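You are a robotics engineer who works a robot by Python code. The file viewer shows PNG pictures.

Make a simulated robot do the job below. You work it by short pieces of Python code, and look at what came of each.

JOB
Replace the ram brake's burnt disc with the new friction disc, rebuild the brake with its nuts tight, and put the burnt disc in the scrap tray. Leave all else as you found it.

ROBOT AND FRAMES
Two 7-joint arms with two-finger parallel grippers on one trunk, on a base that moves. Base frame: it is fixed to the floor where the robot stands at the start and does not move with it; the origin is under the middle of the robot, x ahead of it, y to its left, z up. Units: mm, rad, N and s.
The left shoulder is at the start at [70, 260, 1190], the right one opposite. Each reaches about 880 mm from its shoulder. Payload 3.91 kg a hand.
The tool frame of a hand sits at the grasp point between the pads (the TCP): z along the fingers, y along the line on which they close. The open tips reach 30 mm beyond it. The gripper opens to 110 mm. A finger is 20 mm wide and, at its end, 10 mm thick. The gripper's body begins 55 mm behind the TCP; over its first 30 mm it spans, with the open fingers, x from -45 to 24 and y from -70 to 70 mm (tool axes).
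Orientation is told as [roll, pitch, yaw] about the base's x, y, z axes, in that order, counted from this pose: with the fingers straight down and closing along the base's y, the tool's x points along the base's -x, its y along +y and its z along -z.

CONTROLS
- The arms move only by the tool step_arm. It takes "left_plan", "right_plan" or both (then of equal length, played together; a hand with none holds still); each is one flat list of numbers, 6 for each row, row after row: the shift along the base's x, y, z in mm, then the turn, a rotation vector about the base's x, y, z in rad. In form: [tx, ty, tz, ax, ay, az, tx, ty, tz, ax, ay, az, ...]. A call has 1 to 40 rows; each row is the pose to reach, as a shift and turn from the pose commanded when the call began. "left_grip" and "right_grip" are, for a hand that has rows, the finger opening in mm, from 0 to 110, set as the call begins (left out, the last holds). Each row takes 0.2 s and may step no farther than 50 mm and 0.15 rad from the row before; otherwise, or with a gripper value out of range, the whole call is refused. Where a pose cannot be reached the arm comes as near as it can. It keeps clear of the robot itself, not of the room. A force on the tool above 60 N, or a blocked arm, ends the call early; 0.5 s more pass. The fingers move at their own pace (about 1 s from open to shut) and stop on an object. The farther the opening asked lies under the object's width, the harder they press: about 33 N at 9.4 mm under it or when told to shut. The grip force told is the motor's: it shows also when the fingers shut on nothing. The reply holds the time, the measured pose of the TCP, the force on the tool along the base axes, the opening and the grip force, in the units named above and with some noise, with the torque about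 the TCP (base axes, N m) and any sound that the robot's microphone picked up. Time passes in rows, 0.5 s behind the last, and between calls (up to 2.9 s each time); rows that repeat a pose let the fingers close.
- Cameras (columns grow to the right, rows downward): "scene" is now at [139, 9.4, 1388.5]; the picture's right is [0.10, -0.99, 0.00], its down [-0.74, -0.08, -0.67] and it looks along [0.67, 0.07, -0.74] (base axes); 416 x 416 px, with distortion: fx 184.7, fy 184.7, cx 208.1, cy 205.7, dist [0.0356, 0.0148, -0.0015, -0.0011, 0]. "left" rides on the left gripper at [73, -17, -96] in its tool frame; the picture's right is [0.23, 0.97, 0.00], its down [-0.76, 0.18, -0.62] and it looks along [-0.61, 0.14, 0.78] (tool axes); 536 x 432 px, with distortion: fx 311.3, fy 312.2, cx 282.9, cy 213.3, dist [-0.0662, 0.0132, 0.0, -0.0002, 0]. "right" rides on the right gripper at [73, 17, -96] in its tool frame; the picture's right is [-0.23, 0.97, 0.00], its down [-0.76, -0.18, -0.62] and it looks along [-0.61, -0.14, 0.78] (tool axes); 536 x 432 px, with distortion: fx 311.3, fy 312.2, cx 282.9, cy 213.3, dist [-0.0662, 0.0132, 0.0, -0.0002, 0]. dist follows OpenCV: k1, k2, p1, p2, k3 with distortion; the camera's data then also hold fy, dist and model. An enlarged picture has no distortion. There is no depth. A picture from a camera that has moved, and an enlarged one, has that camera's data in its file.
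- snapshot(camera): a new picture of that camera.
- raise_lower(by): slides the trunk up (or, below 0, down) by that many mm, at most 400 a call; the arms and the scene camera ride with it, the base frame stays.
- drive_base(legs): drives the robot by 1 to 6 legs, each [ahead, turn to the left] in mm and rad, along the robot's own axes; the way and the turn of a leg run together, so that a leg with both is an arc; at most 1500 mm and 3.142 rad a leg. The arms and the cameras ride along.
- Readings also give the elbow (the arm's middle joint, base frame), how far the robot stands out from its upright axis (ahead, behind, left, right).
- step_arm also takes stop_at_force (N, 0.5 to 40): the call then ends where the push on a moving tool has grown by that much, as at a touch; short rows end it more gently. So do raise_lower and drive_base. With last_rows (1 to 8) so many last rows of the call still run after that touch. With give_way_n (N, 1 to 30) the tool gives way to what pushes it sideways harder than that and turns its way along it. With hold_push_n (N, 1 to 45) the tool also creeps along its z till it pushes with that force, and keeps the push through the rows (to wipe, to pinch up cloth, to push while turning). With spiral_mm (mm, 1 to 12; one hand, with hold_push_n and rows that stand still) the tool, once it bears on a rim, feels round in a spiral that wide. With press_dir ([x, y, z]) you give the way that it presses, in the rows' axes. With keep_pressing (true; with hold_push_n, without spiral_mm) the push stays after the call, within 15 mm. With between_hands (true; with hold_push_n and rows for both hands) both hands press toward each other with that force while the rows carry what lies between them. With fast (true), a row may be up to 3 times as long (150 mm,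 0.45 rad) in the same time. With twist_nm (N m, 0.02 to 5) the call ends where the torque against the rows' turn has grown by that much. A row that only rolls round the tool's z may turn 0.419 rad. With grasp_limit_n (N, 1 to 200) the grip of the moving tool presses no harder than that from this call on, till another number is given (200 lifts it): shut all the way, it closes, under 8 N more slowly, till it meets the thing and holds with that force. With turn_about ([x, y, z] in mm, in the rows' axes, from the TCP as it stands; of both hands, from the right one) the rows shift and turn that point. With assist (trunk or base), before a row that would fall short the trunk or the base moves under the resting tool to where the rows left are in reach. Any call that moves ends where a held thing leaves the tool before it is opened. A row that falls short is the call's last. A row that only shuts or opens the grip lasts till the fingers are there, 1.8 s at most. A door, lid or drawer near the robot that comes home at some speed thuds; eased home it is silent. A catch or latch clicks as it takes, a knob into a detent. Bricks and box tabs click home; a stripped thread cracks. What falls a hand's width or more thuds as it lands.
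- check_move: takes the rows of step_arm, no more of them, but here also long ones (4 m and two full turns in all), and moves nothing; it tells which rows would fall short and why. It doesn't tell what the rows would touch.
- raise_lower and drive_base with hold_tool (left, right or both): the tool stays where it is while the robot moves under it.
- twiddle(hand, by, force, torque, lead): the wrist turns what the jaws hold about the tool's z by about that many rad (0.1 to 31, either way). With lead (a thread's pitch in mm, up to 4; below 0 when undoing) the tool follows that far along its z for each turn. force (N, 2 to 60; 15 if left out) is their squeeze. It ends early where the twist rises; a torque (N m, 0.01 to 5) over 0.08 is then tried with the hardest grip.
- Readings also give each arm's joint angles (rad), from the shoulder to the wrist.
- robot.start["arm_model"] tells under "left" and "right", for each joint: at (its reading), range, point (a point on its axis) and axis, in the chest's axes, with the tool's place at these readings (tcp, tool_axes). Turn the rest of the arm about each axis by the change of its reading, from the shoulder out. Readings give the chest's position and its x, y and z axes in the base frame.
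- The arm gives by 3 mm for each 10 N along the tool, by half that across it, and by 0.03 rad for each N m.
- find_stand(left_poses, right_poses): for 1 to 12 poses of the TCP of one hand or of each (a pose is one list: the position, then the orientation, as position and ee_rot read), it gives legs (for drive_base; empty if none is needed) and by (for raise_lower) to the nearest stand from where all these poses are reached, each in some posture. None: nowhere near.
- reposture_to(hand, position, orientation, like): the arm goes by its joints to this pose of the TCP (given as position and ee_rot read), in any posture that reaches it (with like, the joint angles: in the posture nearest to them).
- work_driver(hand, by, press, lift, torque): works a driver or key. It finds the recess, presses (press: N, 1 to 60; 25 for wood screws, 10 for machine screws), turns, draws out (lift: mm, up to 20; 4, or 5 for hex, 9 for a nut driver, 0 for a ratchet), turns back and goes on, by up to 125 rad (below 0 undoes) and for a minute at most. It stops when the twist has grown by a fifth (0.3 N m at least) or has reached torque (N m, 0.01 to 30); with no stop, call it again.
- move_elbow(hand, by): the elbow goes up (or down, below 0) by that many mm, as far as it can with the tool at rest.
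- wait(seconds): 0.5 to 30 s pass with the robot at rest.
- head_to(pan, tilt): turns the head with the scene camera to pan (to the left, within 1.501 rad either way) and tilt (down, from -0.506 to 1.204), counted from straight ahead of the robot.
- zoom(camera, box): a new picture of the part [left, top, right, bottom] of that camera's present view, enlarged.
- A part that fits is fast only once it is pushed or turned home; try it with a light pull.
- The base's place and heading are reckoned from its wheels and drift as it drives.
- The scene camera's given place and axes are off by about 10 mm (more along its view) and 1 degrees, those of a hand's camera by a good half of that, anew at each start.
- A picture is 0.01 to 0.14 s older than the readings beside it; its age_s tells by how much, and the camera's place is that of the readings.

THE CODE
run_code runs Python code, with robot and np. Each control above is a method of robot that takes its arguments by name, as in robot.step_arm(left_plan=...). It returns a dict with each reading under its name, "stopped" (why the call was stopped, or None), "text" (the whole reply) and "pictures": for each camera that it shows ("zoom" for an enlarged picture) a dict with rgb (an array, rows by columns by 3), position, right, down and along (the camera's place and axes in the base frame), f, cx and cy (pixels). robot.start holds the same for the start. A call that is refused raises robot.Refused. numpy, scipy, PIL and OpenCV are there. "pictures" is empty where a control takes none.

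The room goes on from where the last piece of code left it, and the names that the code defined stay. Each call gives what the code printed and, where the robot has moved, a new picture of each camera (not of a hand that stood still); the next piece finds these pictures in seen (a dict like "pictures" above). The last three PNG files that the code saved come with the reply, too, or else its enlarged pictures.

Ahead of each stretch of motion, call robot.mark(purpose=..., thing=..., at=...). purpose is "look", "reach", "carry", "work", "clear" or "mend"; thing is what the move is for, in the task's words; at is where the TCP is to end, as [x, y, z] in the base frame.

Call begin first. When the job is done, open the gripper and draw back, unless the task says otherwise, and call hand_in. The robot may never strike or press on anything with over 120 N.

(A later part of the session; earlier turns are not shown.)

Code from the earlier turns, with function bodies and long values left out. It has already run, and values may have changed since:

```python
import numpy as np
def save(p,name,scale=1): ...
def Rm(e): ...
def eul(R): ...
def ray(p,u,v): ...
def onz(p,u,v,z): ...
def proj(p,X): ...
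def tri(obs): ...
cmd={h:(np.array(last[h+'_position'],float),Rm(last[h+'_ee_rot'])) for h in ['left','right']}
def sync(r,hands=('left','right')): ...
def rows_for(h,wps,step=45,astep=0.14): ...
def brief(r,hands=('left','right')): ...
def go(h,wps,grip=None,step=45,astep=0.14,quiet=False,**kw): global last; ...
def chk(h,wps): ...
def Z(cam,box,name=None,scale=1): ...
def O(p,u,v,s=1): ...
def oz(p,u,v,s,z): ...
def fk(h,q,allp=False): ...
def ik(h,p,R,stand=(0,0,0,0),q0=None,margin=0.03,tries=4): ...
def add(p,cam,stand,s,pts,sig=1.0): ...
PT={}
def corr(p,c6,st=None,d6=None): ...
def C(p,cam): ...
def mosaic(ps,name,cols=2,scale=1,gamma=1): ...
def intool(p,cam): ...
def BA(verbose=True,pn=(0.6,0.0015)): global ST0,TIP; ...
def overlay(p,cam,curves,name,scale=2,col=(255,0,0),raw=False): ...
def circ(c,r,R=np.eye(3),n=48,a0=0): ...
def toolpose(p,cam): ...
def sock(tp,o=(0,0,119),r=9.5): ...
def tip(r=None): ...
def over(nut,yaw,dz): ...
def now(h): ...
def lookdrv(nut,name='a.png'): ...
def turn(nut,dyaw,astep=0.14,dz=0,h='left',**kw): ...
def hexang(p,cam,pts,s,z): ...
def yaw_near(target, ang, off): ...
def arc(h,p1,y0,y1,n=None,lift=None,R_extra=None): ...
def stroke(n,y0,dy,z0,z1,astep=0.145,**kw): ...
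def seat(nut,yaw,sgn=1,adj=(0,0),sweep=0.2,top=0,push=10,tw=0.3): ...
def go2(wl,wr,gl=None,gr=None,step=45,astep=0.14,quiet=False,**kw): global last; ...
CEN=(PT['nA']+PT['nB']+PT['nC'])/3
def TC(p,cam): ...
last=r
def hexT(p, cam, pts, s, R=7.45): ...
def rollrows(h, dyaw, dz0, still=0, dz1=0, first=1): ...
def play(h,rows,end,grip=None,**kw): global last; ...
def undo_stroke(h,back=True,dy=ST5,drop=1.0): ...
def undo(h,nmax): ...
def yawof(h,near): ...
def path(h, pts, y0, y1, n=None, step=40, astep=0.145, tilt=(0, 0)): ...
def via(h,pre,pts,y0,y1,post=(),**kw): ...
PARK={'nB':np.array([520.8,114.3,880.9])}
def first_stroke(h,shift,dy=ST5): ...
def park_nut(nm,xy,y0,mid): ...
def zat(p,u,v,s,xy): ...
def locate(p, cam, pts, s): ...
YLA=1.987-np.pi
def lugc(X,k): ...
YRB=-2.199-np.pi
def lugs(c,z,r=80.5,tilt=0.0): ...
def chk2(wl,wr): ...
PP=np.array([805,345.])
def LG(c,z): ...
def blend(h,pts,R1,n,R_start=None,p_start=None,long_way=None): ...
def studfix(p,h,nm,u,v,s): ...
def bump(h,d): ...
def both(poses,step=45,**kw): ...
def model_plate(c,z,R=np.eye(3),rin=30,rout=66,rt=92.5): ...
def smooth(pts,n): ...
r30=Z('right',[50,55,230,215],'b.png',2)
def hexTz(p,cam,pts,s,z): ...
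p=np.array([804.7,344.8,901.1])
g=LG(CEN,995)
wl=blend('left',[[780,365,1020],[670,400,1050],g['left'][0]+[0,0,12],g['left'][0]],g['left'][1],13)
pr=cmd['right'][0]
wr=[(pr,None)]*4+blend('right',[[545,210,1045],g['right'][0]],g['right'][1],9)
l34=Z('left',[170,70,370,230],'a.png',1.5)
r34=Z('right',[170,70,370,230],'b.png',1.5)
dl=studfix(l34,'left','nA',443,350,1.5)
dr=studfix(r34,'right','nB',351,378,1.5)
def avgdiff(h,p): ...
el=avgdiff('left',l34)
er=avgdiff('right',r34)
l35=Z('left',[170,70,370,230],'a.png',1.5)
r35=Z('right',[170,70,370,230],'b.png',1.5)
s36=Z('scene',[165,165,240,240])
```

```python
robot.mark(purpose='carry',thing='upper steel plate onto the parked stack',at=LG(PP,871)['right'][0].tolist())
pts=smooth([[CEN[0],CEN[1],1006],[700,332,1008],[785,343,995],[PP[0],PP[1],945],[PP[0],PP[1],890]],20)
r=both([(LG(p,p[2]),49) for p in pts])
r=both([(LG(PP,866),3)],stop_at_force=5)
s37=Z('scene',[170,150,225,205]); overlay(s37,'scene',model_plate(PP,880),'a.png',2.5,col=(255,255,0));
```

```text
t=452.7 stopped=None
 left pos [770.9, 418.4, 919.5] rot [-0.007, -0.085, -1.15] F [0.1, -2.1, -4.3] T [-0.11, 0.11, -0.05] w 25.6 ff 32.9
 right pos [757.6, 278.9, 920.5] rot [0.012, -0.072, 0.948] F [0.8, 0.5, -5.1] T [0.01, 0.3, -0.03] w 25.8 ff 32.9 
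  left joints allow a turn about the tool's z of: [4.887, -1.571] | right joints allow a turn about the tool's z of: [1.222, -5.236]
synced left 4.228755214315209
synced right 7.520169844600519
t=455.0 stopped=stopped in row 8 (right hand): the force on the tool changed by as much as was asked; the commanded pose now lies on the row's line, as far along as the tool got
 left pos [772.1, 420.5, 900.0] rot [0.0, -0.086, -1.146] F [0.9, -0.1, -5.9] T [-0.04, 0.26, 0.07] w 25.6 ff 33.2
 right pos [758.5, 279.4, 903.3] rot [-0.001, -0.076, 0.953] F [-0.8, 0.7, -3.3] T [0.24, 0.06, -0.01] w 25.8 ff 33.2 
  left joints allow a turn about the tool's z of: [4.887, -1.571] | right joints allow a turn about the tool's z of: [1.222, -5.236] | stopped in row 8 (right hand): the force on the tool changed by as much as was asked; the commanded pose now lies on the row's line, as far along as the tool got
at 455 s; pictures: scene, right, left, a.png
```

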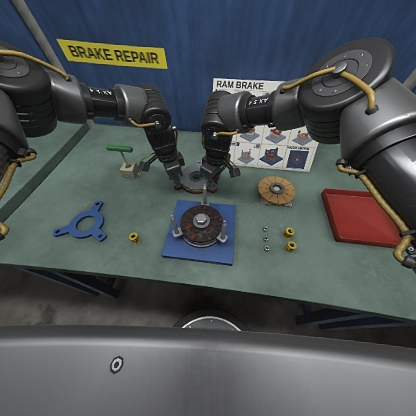

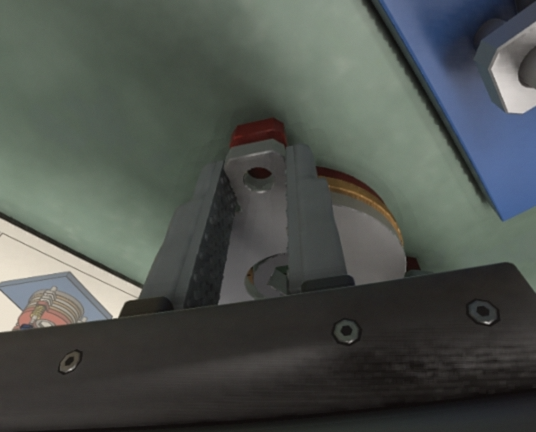

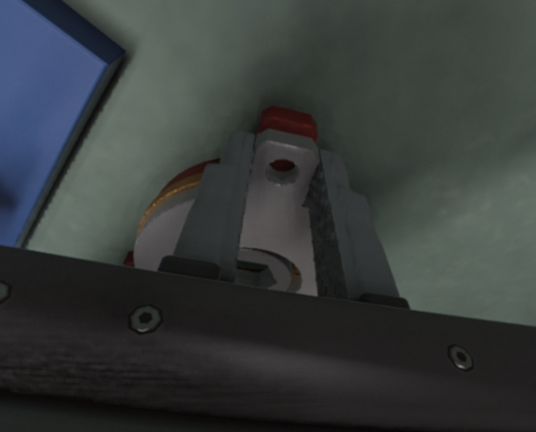

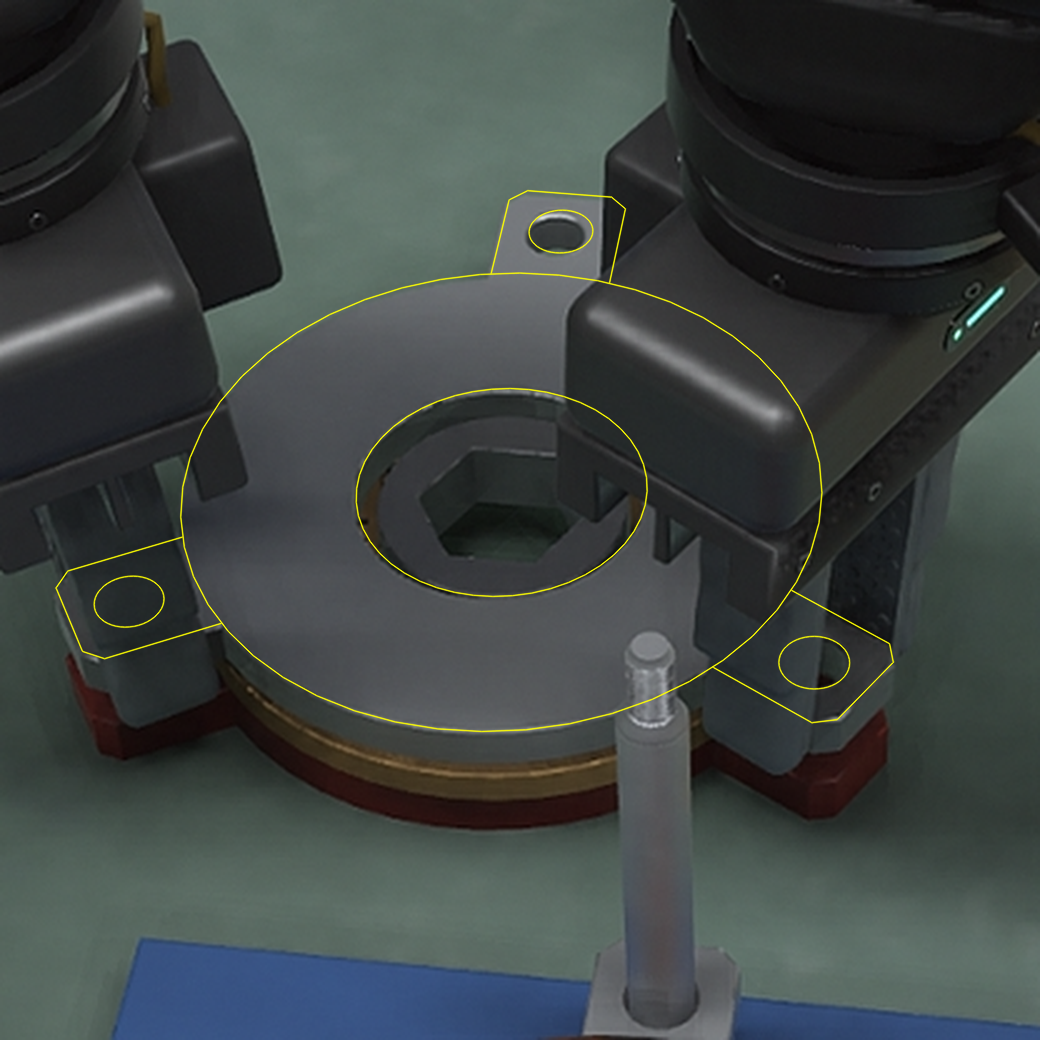

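```python
g=LG(PP,872.8); cmd['left']=g['left']; cmd['right']=g['right']
r=both([LG(PP,871),LG(PP,871)])
robot.mark(purpose='clear',thing='upper steel plate',at=LG(PP,910)['right'][0].tolist())
r=both([LG(PP,871)],gl=42,gr=42)
HB=np.array([CEN[0],CEN[1],937.2]); RB=Rm([0,0,YRB])
robot.mark(purpose='reach',thing='burnt disc',at=HB.tolist())
p=cmd['right'][0]
wr=[(p+[0,0,30],None,15)]+blend('right',[[748,268,1010],[680,262,1050],[610,300,1045],HB+[0,0,85]],RB,13,p_start=p+[0,0,30])
r=go('right',wr,grip=66)
r38=Z('right',[150,30,370,206],'a.png',2)
```

```text
t=455.4 stopped=None
 left pos [772.2, 420.6, 900.0] rot [0.003, -0.087, -1.147] F [2.2, 0.3, -2.1] T [-0.24, 0.04, 0.15] w 25.6 ff 32.6
 right pos [758.2, 279.6, 902.9] rot [-0.003, -0.079, 0.95] F [-0.7, -1.1, -0.6] T [0.1, -0.15, 0.09] w 25.8 ff 33.3 
  left joints allow a turn about the tool's z of: [4.712, -1.571] | right joints allow a turn about the tool's z of: [1.222, -5.236]
t=456.5 stopped=None
 left pos [771.1, 419.5, 899.7] rot [0.001, -0.087, -1.155] F [0.3, 0.4, -0.2] T [-0.01, 0.0, -0.03] w 41.5 ff 0.1
 right pos [758.0, 279.6, 902.8] rot [-0.003, -0.078, 0.951] F [1.0, 0.3, 0.4] T [0.0, -0.04, -0.01] w 41.8 ff 0.1 
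  left joints allow a turn about the tool's z of: [4.712, -1.571] | right joints allow a turn about the tool's z of: [1.222, -5.236]
 mean [0.28, 0.3, -0.67] [-0.93, -0.2, -1.09]
t=460.0 stopped=None
 right pos [582.4, 315.6, 1022.3] rot [-0.001, 0.002, 0.95] F [0.7, 0.0, -0.3] T [0.01, 0.02, -0.01] w 65.8 ff 0.1 
  right joints allow a turn about the tool's z of: [0.524, -4.363]
at 460 s; pictures: scene, right, left, a.png
```

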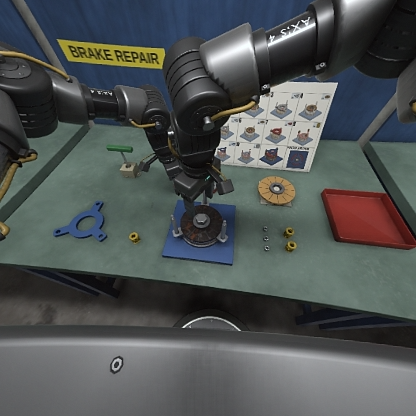

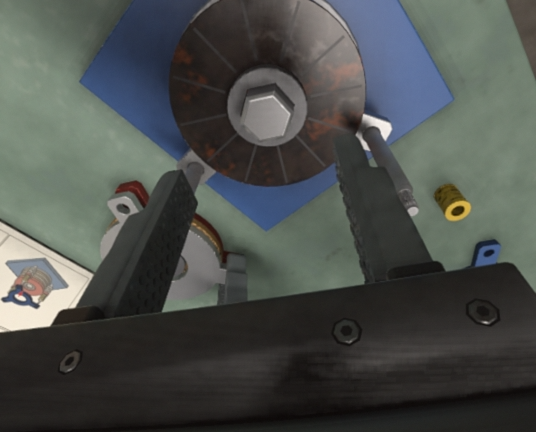

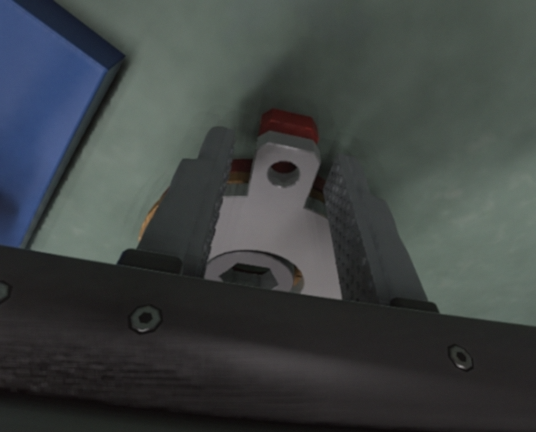

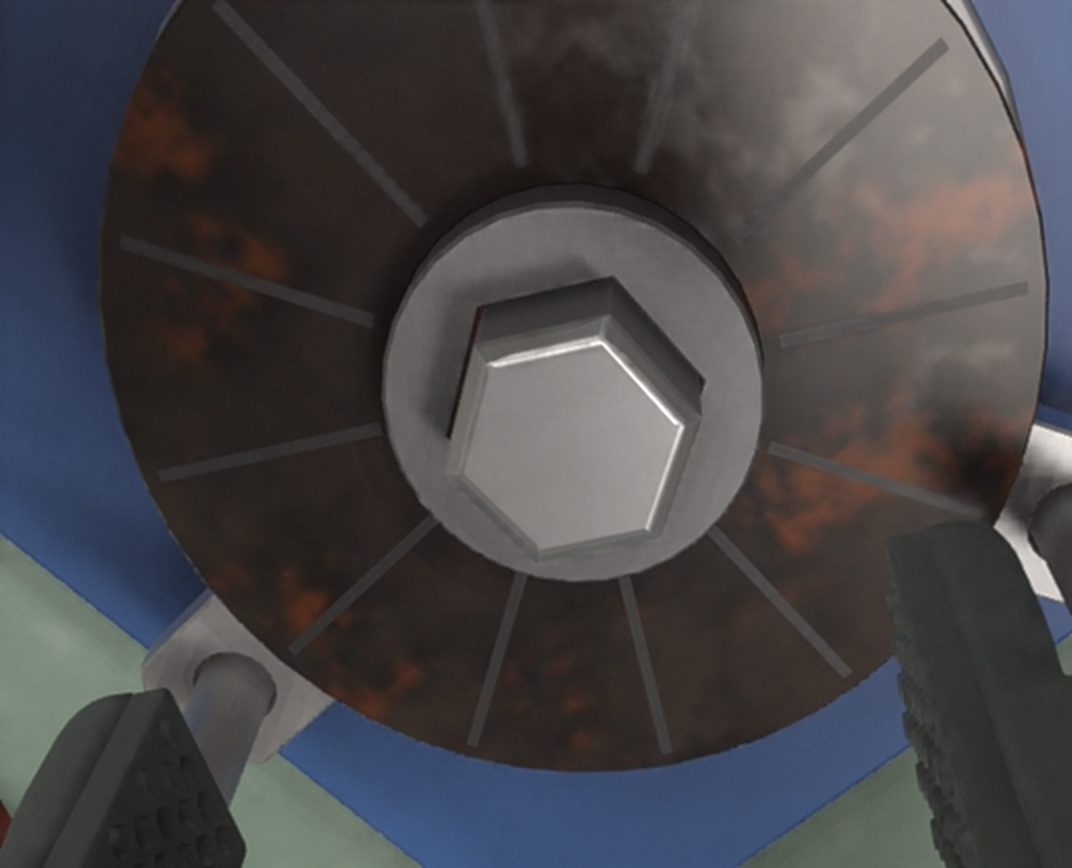

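```python
SH=hexang(r38,'right',[(490,366),(602,342),(684,427),(649,530),(541,550),(459,473)],2,932); print(SH)
d=toolpose(r38,'right')[0]+np.r_[CEN[:2]-SH[2][:2],0]-cmd['right'][0]; print(d, avgdiff('right',r38))
bump('right',0.7*d)
r=go('right',[(HB+[0,0,8],None,22)])
r=go('right',[(HB+[0,0,-5],None,2.5)],stop_at_force=3)
r39=Z('right',[150,90,370,266],'a.png',2); print(toolpose(r39,'right')[0])
```

```text
(np.float64(0.4171290171088786), np.float64(14.422731192876585), array([582.74, 314.28, 932.  ]))
[0.76 0.33 0.54] [ 0.24 -0.15  0.32]
t=461.3 stopped=None
 right pos [581.2, 314.5, 944.1] rot [0.0, 0.002, 0.95] F [-0.1, 0.2, 0.3] T [0.01, -0.02, 0.01] w 65.8 ff 0.1 
  right joints allow a turn about the tool's z of: [0.524, -3.84]
t=463.1 stopped=stopped in row 6 (right hand): the force on the tool changed by as much as was asked; the commanded pose now lies on the row's line, as far along as the tool got
 right pos [583.4, 315.5, 936.2] rot [0.0, 0.0, 0.95] F [0.6, 0.0, -0.6] T [0.03, -0.01, -0.06] w 65.7 ff 0.0 
  right joints allow a turn about the tool's z of: [0.524, -3.84] | stopped in row 6 (right hand): the force on the tool changed by as much as was asked; the commanded pose now lies on the row's line, as far along as the tool got
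[585.19 315.48 934.94]
at 463 s; pictures: scene, right, a.png
```

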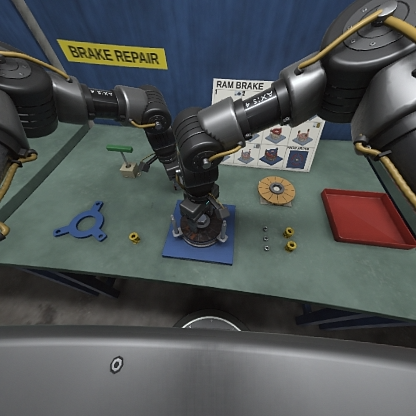

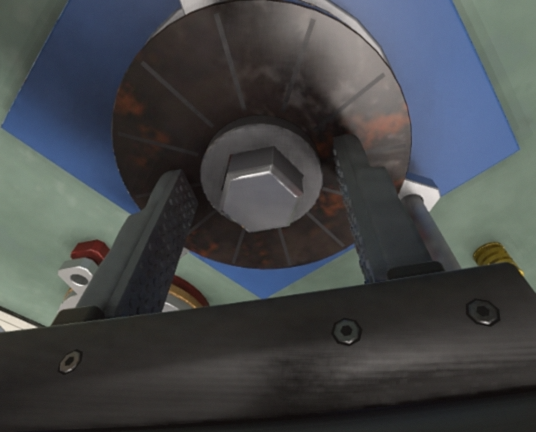

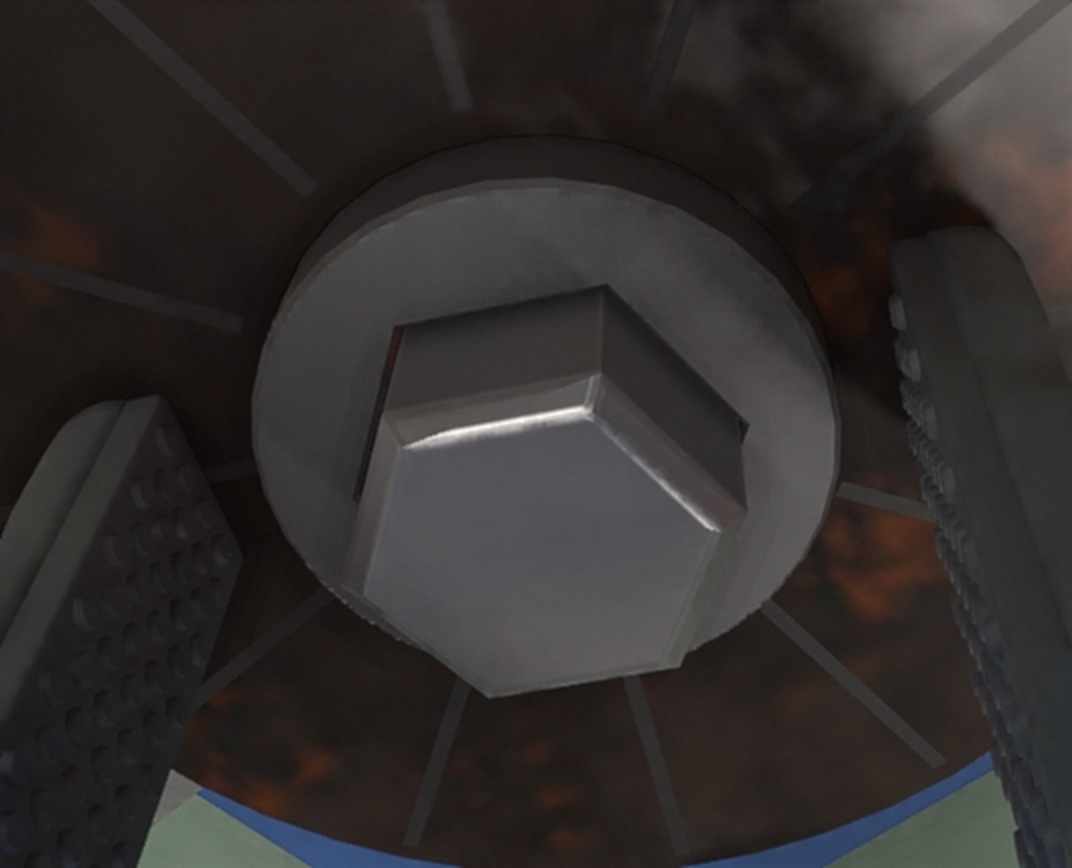

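```python
st=Z('scene',[312,165,416,269],'b.png',2.5)
cmd['right']=(np.array([583.3,315.2,935.6]),RB)
HB=np.array([CEN[0],CEN[1],936.3])
r=go('right',[(HB,RB),(HB,None)],grip=0,grasp_limit_n=200)
robot.mark(purpose='carry',thing='burnt disc off the shaft',at=(HB+[0,0,105]).tolist())
r=go('right',[(HB+[0,0,38],None,5),(HB+[0,0,105],None,10)],stop_at_force=16)
r40=Z('right',[150,90,370,266],'a.png',2)
```

```text
t=464.2 stopped=None
 right pos [582.3, 315.0, 936.0] rot [-0.001, 0.0, 0.95] F [0.0, -0.6, 0.8] T [0.03, 0.01, 0.04] w 51.8 ff 32.6 
  right joints allow a turn about the tool's z of: [0.524, -3.84]
t=468.8 stopped=None
 right pos [583.0, 316.0, 1043.8] rot [-0.001, 0.0, 0.95] F [0.3, -0.3, -3.5] T [0.03, -0.04, -0.02] w 51.8 ff 32.9 
  right joints allow a turn about the tool's z of: [0.524, -4.538]
at 469 s; pictures: scene, right, b.png, a.png
```

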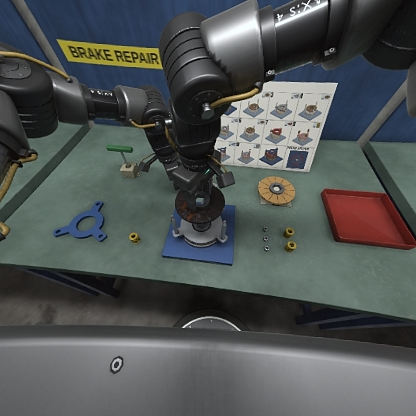

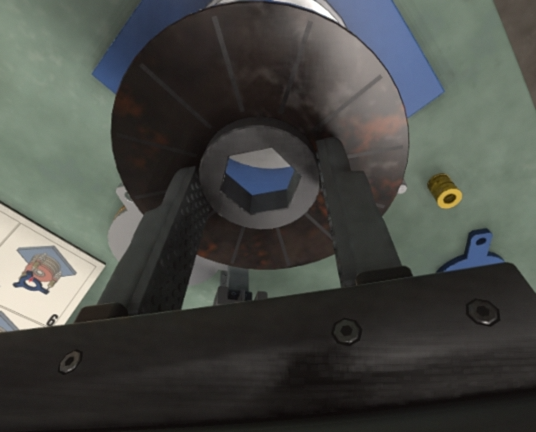

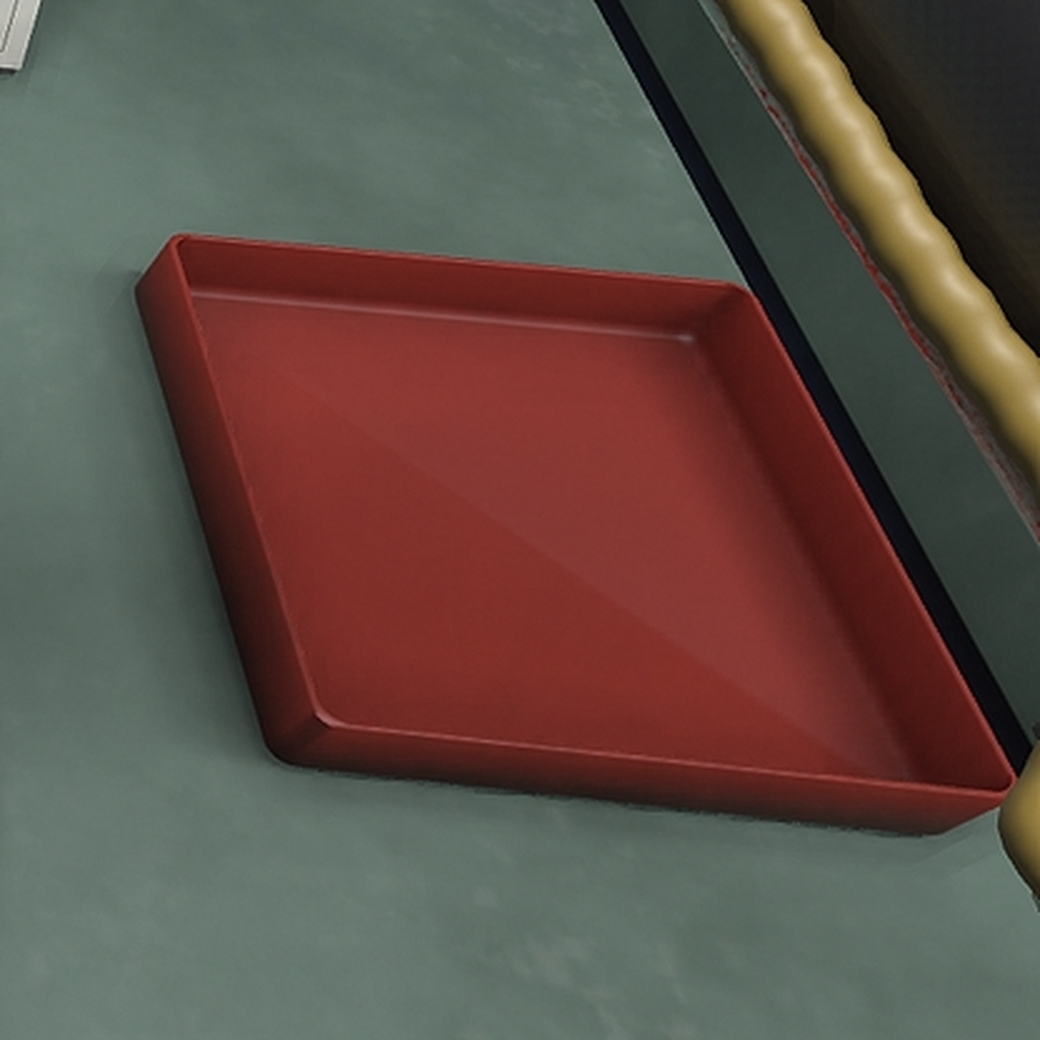

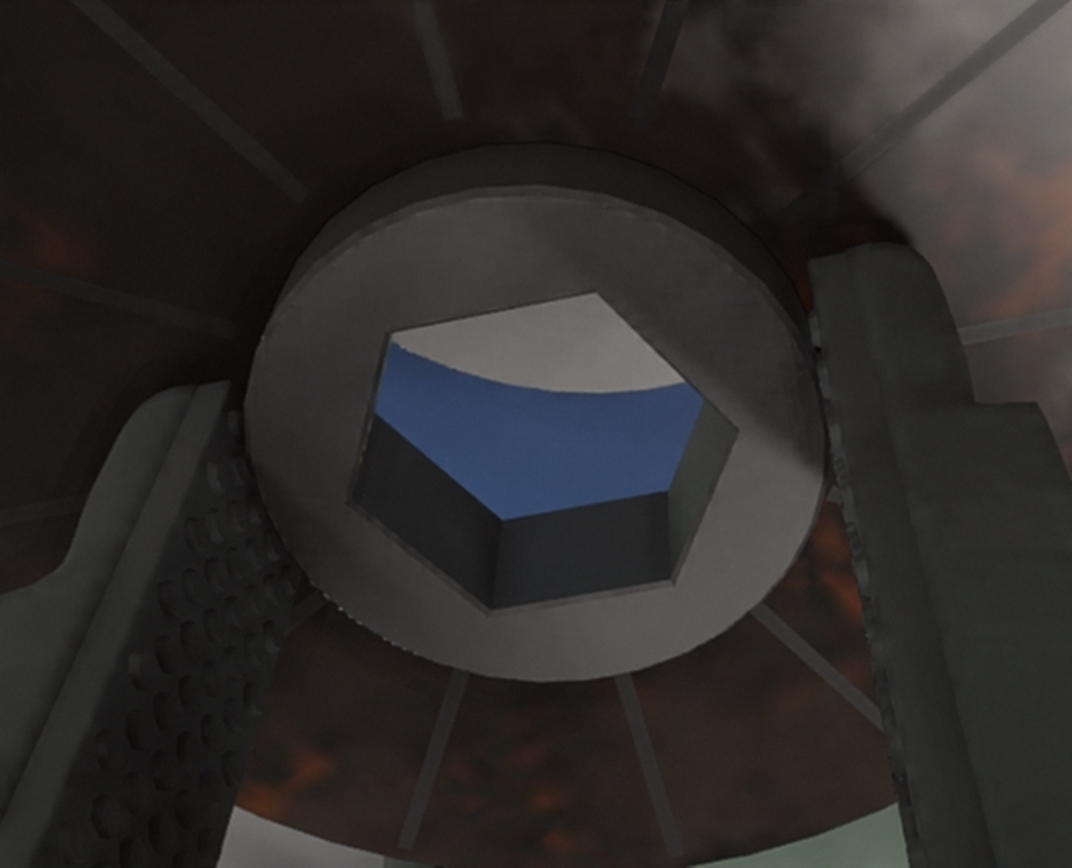

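```python
REFHEX=hexTz(r40,'right',[(389,330),(597,292),(740,431),(676,585),(490,616),(345,503)],2,21.7); print(REFHEX)
cs=C(st,'scene'); TP=np.array([oz(cs,u,v,2.5,880) for u,v in [(175,233),(748,283),(1020,795),(320,724)]]); print(TP,TP.mean(0), oz(cs,280,765,2.5,850))
TC_=TP.mean(0)
robot.mark(purpose='carry',thing='burnt disc to the scrap tray',at=[float(TC_[0]),float(TC_[1]),891])
pts=smooth([cmd['right'][0],[600,130,1045],[625,-90,1010],[TC_[0],TC_[1]+10,955],[TC_[0],TC_[1],904]],22)
r=go('right',[(p,None,49) for p in pts])
r=go('right',[([TC_[0],TC_[1],884],None,3)],stop_at_force=5)
s41=Z('scene',[160,182,240,262],'b.png',2.5)
```

```text
(array([-0.46,  0.14, 21.7 ]), np.float64(-0.5150343793888204), np.float64(18.121634020687882))
[[ 746.56 -122.97  880.  ]
 [ 725.78 -315.4   880.  ]
 [ 531.23 -293.33  880.  ]
 [ 550.67  -99.46  880.  ]] [ 638.56 -207.79  880.  ] [ 551.55 -103.87  850.  ]
t=473.7 stopped=None
 right pos [637.3, -208.2, 903.7] rot [-0.001, 0.002, 0.95] F [-0.6, 0.1, -3.8] T [-0.01, 0.0, -0.02] w 51.8 ff 33.1 
  right joints allow a turn about the tool's z of: [1.745, -4.189]
t=475.4 stopped=stopped in row 6 (right hand): the force on the tool changed by as much as was asked; the commanded pose now lies on the row's line, as far along as the tool got
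 right pos [639.1, -208.0, 893.1] rot [-0.001, 0.002, 0.95] F [-0.6, -0.6, -4.5] T [-0.04, 0.0, -0.01] w 51.8 ff 33.0 
  right joints allow a turn about the tool's z of: [1.745, -4.189] | stopped in row 6 (right hand): the force on the tool changed by as much as was asked; the commanded pose now lies on the row's line, as far along as the tool got
at 475 s; pictures: scene, right, b.png
```

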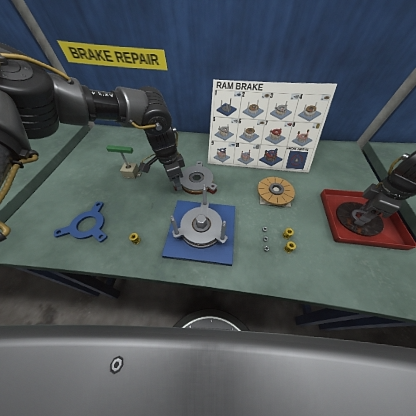

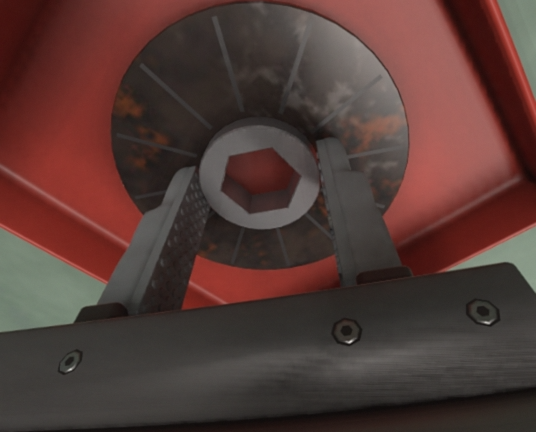

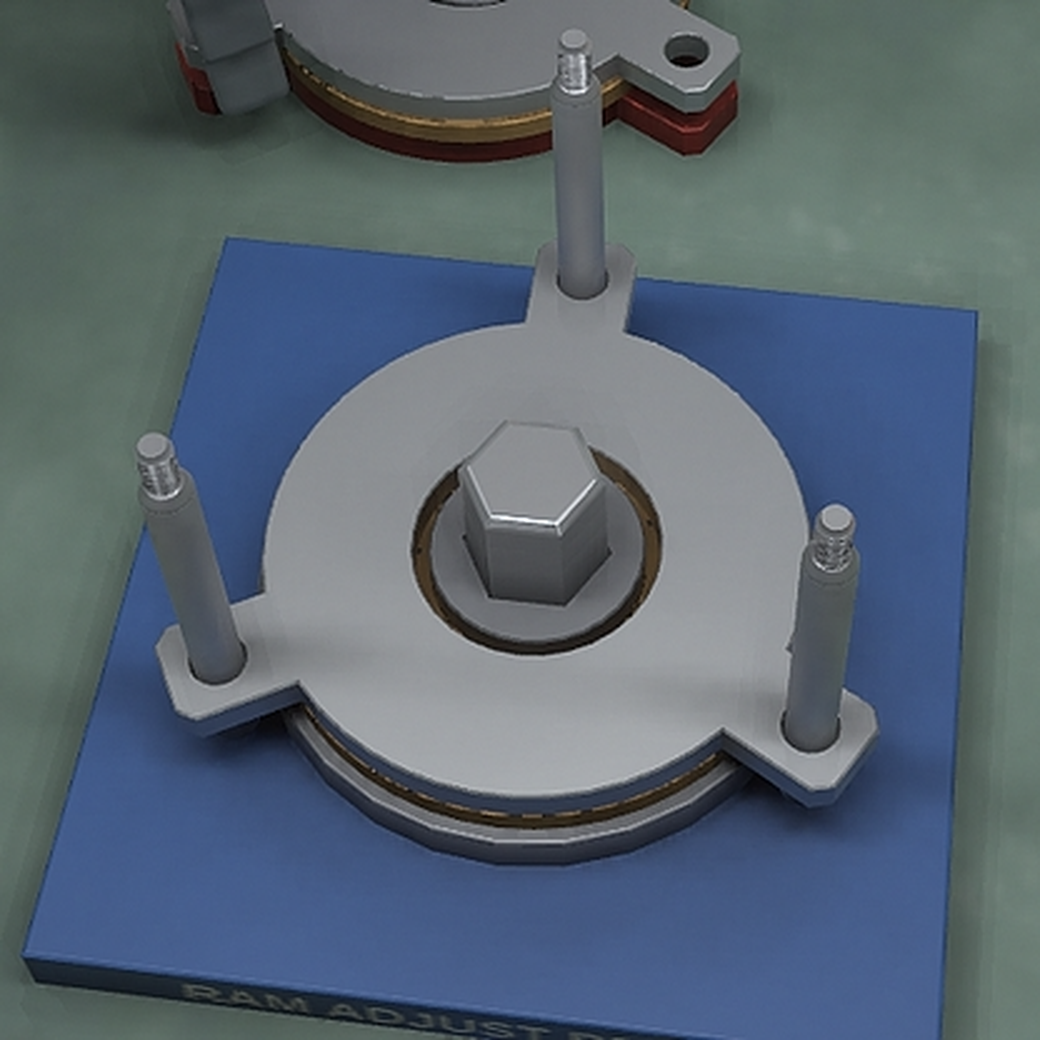

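```python
print(hexang(r30,'right',[(497,495),(400,516),(406,601),(499,661),(593,643),(592,563)],2,884), (PT['xL']+PT['xR'])/2)
ND=np.array([745.3,47.0,905.5])
cmd['right']=(np.array([TC_[0],TC_[1],893.0]),RB)
p=cmd['right'][0]-[0,0,0.8]
robot.mark(purpose='clear',thing='burnt disc',at=(p+[0,0,45]).tolist())
r=go('right',[(p,None),(p,None),(p,None),(p+[0,0,45],None,23)],grip=66)
robot.mark(purpose='reach',thing='new friction disc',at=ND.tolist())
pts=smooth([cmd['right'][0],[665,-150,985],[730,10,985],ND+[0,0,45]],11)
r=go('right',[(p,None,49) for p in pts])
r42=Z('right',[150,50,370,226],'a.png',2)
```

```text
(np.float64(0.41960868893346054), np.float64(18.149612914823678), array([746.16,  46.97, 884.  ])) [745.23  46.82 884.01]
t=477.2 stopped=None
 right pos [637.3, -207.7, 937.0] rot [-0.001, 0.0, 0.95] F [-0.2, -0.5, 0.0] T [-0.02, -0.01, -0.01] w 65.8 ff 0.1 
  right joints allow a turn about the tool's z of: [1.745, -4.189]
t=480.0 stopped=None
 right pos [743.9, 45.8, 950.2] rot [-0.001, 0.002, 0.95] F [0.6, 0.1, -0.1] T [0.04, -0.03, 0.0] w 65.8 ff 0.0 
  right joints allow a turn about the tool's z of: [1.396, -4.887]
at 480 s; pictures: scene, right, a.png
```

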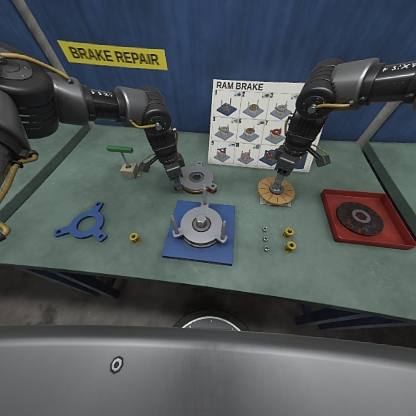

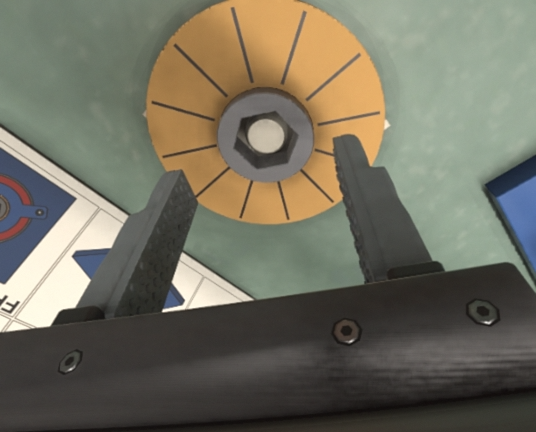

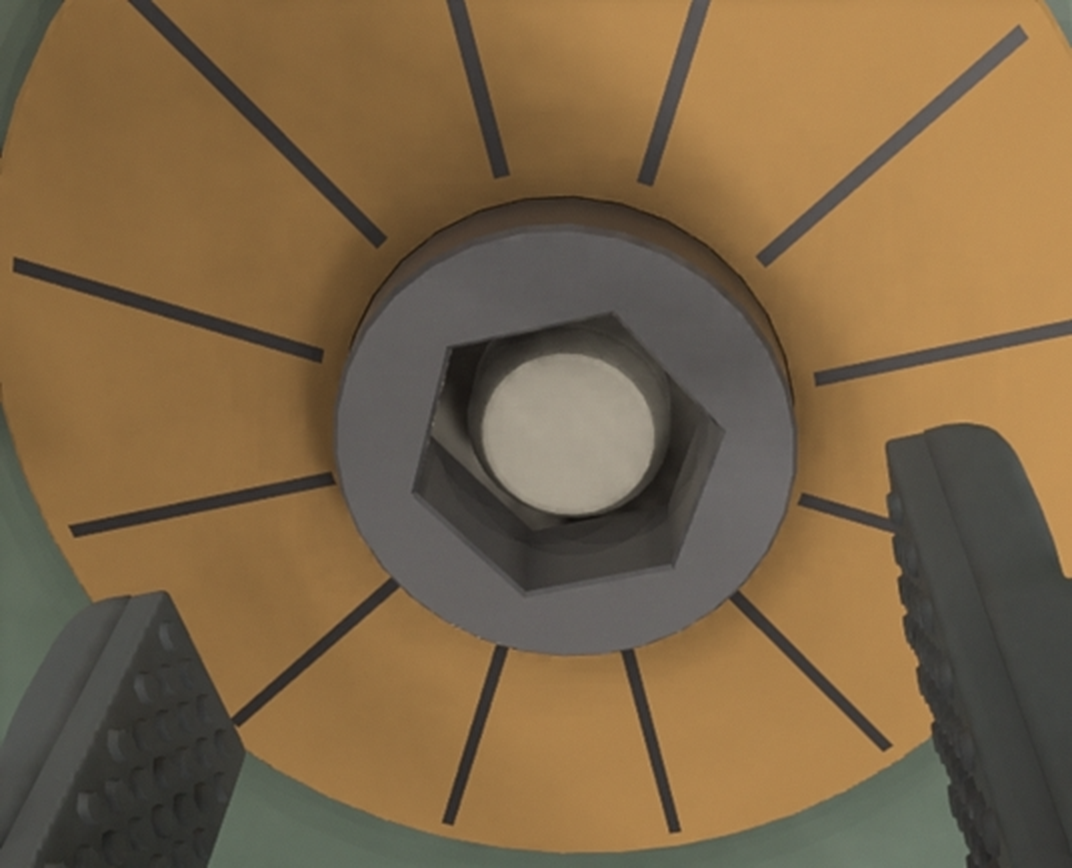

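```python
pts6=[(447,346),(614,311),(726,428),(675,568),(525,597),(411,491)]
for z in (64,66,68): print(hexTz(r42,'right',pts6,2,z))
c_,a_,R_=hexTz(r42,'right',pts6,2,66); zz=66
k=18.1/R_; o=TC(r42,'right')['position']; c_=o+(c_-o)*k; print(c_)
tgt=cmd['right'][0]+cmd['right'][1]@(c_-np.array([-0.3,0,21.7])); print(tgt)
ND=tgt
r=go('right',[(ND+[0,0,6],None,20)])
r=go('right',[(ND+[0,0,-5],None,2.5)],stop_at_force=3)
r43=Z('right',[150,90,370,266],'a.png',2); print(toolpose(r43,'right')[0])
```

```text
(array([-1.4 ,  0.62, 64.  ]), np.float64(-0.5181629544081041), np.float64(18.281847182760966))
(array([-2.31,  0.3 , 66.  ]), np.float64(-0.518162954408104), np.float64(18.519175152088923))
(array([-3.22, -0.02, 68.  ]), np.float64(-0.518162954408104), np.float64(18.756503121416884))
[-0.7   0.86 62.47]
[744.84  47.83 909.73]
t=480.9 stopped=None
 right pos [744.1, 47.4, 916.7] rot [0.0, 0.002, 0.95] F [0.1, 0.0, -0.2] T [-0.01, 0.01, -0.01] w 65.8 ff 0.1 
  right joints allow a turn about the tool's z of: [1.396, -4.887]
t=482.6 stopped=stopped in row 5 (right hand): the force on the tool changed by as much as was asked; the commanded pose now lies on the row's line, as far along as the tool got
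 right pos [743.5, 47.4, 907.2] rot [0.0, 0.002, 0.95] F [-0.3, 0.0, 0.9] T [0.02, 0.0, 0.01] w 65.8 ff 0.2 
  right joints allow a turn about the tool's z of: [1.396, -4.887] | stopped in row 5 (right hand): the force on the tool changed by as much as was asked; the commanded pose now lies on the row's line, as far along as the tool got
[745.19  47.5  906.82]
at 483 s; pictures: scene, right, a.png
```

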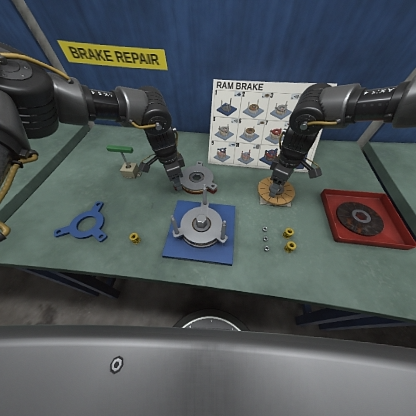

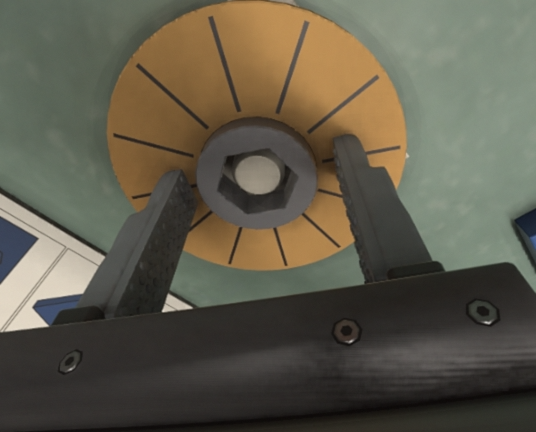

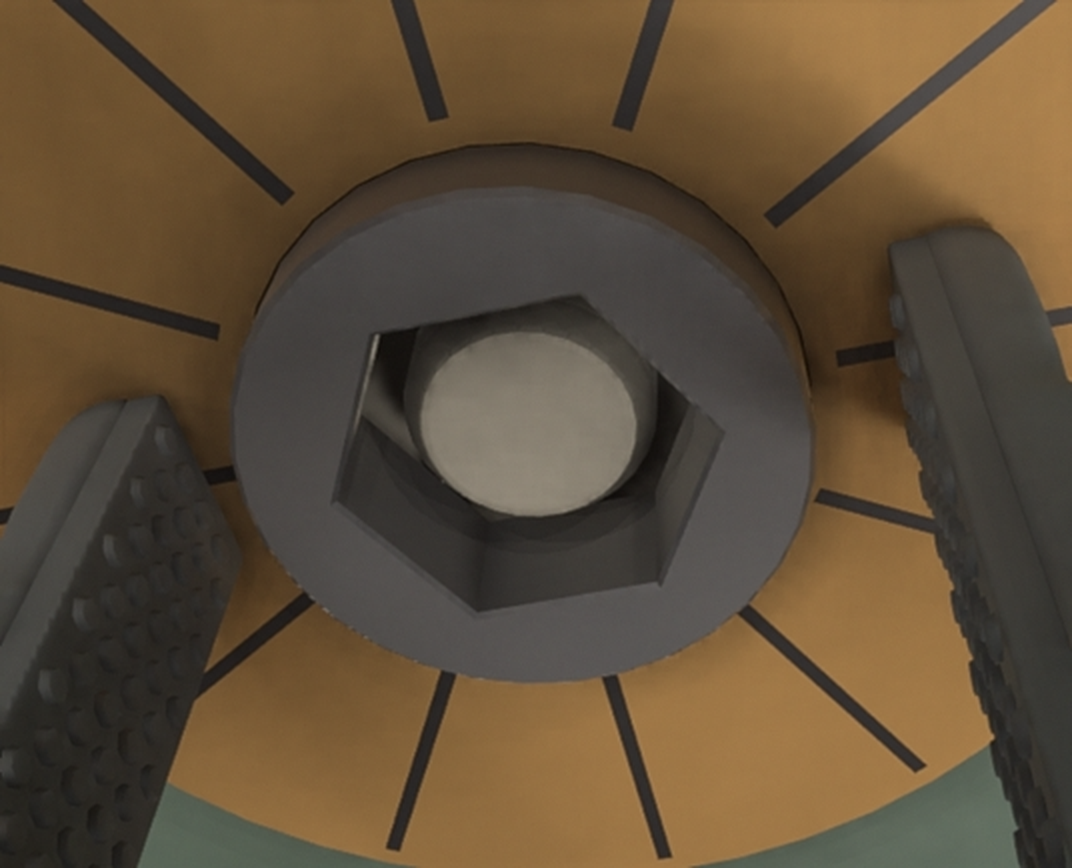

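```python
cmd['right']=(np.r_[ND[:2],907.0],RB)
p=cmd['right'][0]+RB@np.array([-0.2,-1.1,-0.7])
r=go('right',[(p,RB),(p,None)],grip=0,grasp_limit_n=200)
robot.mark(purpose='carry',thing='new friction disc onto the shaft',at=[CEN[0],CEN[1],936.5])
r=go('right',[(p+[0,0,12],None,6),(p+[0,0,30],None,9)],stop_at_force=12)
pts=smooth([cmd['right'][0],[735,65,1000],[670,170,1048],[595,295,1050],[CEN[0],CEN[1],1038]],20)
r=go('right',[(q,None,49) for q in pts]+[([CEN[0],CEN[1],1032],None),([CEN[0],CEN[1],980],None,11),([CEN[0],CEN[1],980],None)])
r44=Z('right',[150,90,370,266],'a.png',2); print(toolpose(r44,'right')[0])
s44=Z('scene',[160,182,240,262],'b.png',2.5)
```

```text
t=483.7 stopped=None
 right pos [745.5, 46.6, 907.4] rot [0.0, 0.002, 0.95] F [-0.5, -1.0, 0.7] T [0.0, -0.06, 0.01] w 51.7 ff 33.2 
  right joints allow a turn about the tool's z of: [1.396, -4.887]
t=485.4 stopped=None
 right pos [743.9, 46.8, 938.4] rot [0.002, 0.002, 0.95] F [-0.8, 0.9, -4.5] T [-0.03, 0.01, 0.01] w 51.7 ff 32.5 
  right joints allow a turn about the tool's z of: [1.396, -4.887]
t=491.1 stopped=None
 right pos [580.6, 314.9, 979.7] rot [0.0, 0.002, 0.95] F [-1.1, 0.2, -3.6] T [0.0, 0.0, -0.02] w 51.7 ff 32.6 
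  right joints allow a turn about the tool's z of: [0.524, -4.538]
[582.56 316.31 978.06]
at 491 s; pictures: scene, right, a.png, b.png
```

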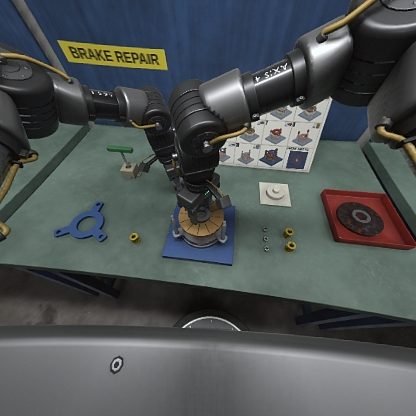

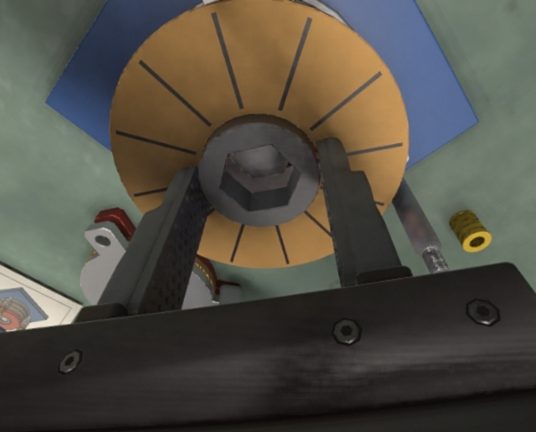

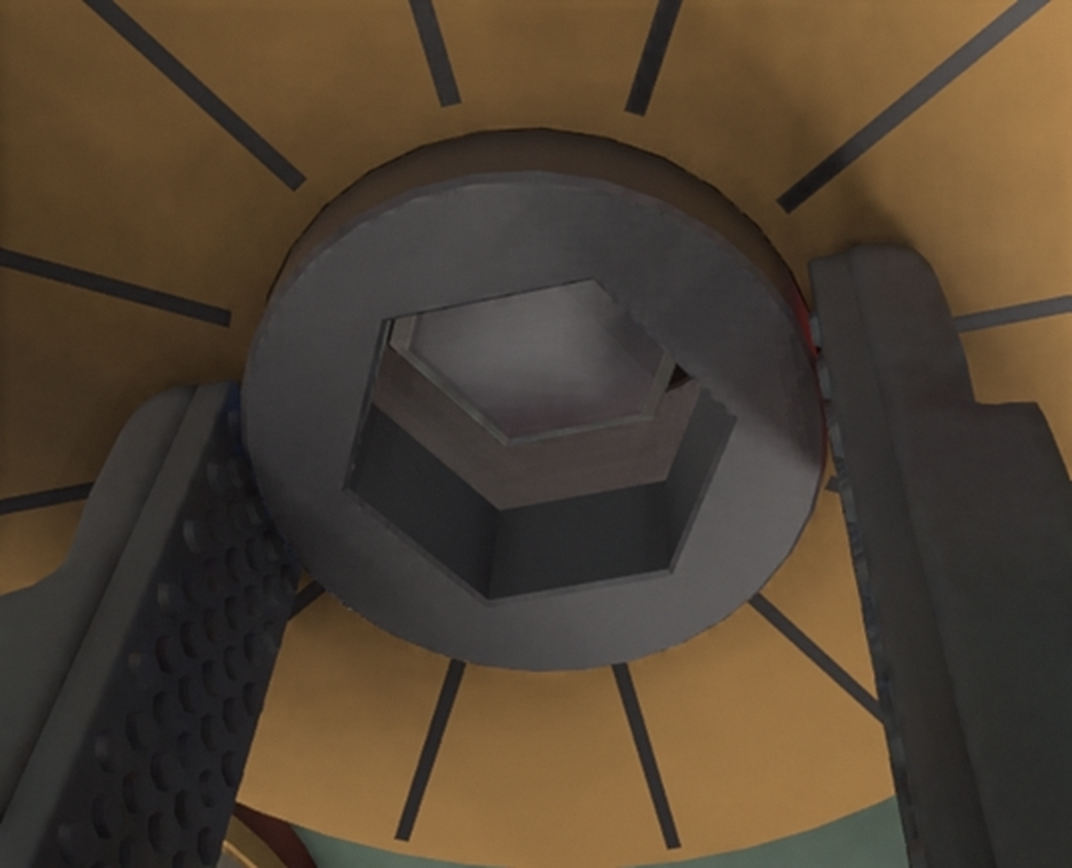

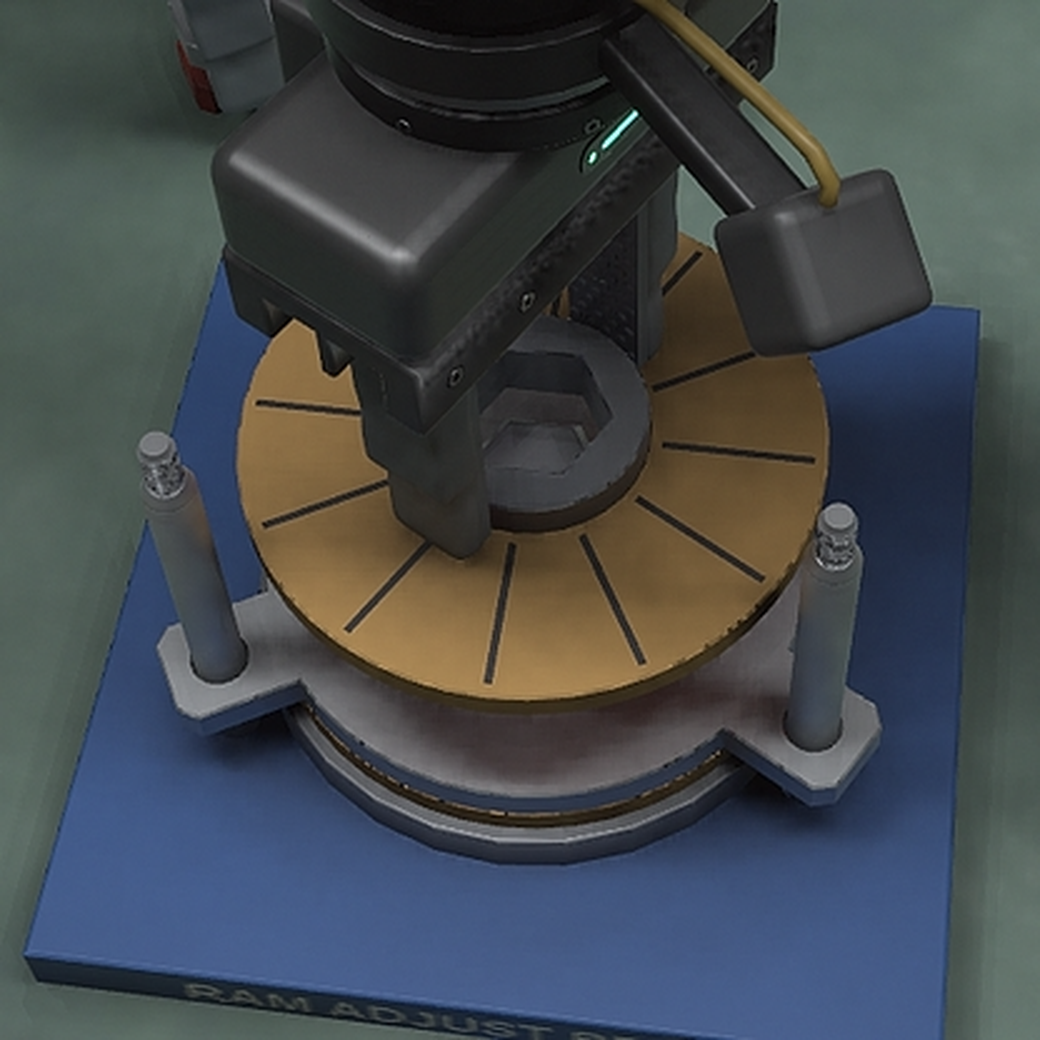

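```python
bore=hexTz(r44,'right',[(385,318),(594,279),(738,418),(672,573),(487,603),(342,489)],2,21.9); print(bore)
q=TC(r44,'right')
for z in (46,47,48):
    P=np.array([oz(q,u,v,2,z) for u,v in [(408,349),(509,438),(653,414)]]); c=P[0]+P[2]-P[1]; print(z,c,np.linalg.norm(P-c,axis=1))
P=np.array([oz(q,u,v,2,47) for u,v in [(408,349),(509,438),(653,414)]]); 
dirs=np.array([[np.cos(a),np.sin(a)] for a in np.arctan2(*(P-(P[0]+P[2]-P[1]))[:,1::-1].T)]); 
ang=np.round((np.arctan2(dirs[:,1],dirs[:,0])-bore[1])/(np.pi/3))*np.pi/3+bore[1]
c=(P[:,:2]-14.42*np.stack([np.cos(ang),np.sin(ang)],1)).mean(0); print(c)
sh=RB@np.r_[c-bore[0][:2],0]; print('shift',sh)
```

```text
(array([ 0.8 ,  0.18, 21.9 ]), np.float64(-0.5133003050314714), np.float64(17.99008832404411))
46 [ 0.86  0.99 46.  ] [15.71 14.83 14.5 ]
47 [ 0.36  0.81 47.  ] [15.83 14.94 14.61]
48 [-0.14  0.63 48.  ] [15.94 15.05 14.72]
[ 0.48 -0.02]
shift [0.35 0.14 0.  ]
at 491 s; pictures: none, as the robot has not moved
```

```python
p=cmd['right'][0]+sh
r=go('right',[([p[0],p[1],972],None,4),([p[0],p[1],964],None,2.7),([p[0],p[1],940],None,5),([p[0],p[1],932],None,2.7)],stop_at_force=6)
r45=Z('right',[150,90,370,266],'a.png',2); print(toolpose(r45,'right')[0])
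s45=Z('scene',[170,205,230,265],'b.png',2.5)
```

```text
t=494.5 stopped=stopped in row 14 (right hand): the force on the tool changed by as much as was asked; the commanded pose now lies on the row's line, as far along as the tool got
 right pos [583.0, 314.6, 937.9] rot [0.0, 0.0, 0.95] F [2.2, 1.5, -5.7] T [0.05, -0.03, 0.01] w 51.7 ff 32.9 
  right joints allow a turn about the tool's z of: [0.524, -4.014] | stopped in row 14 (right hand): the force on the tool changed by as much as was asked; the commanded pose now lies on the row's line, as far along as the tool got
[582.98 317.28 935.62]
at 494 s; pictures: scene, right, a.png, b.png
```

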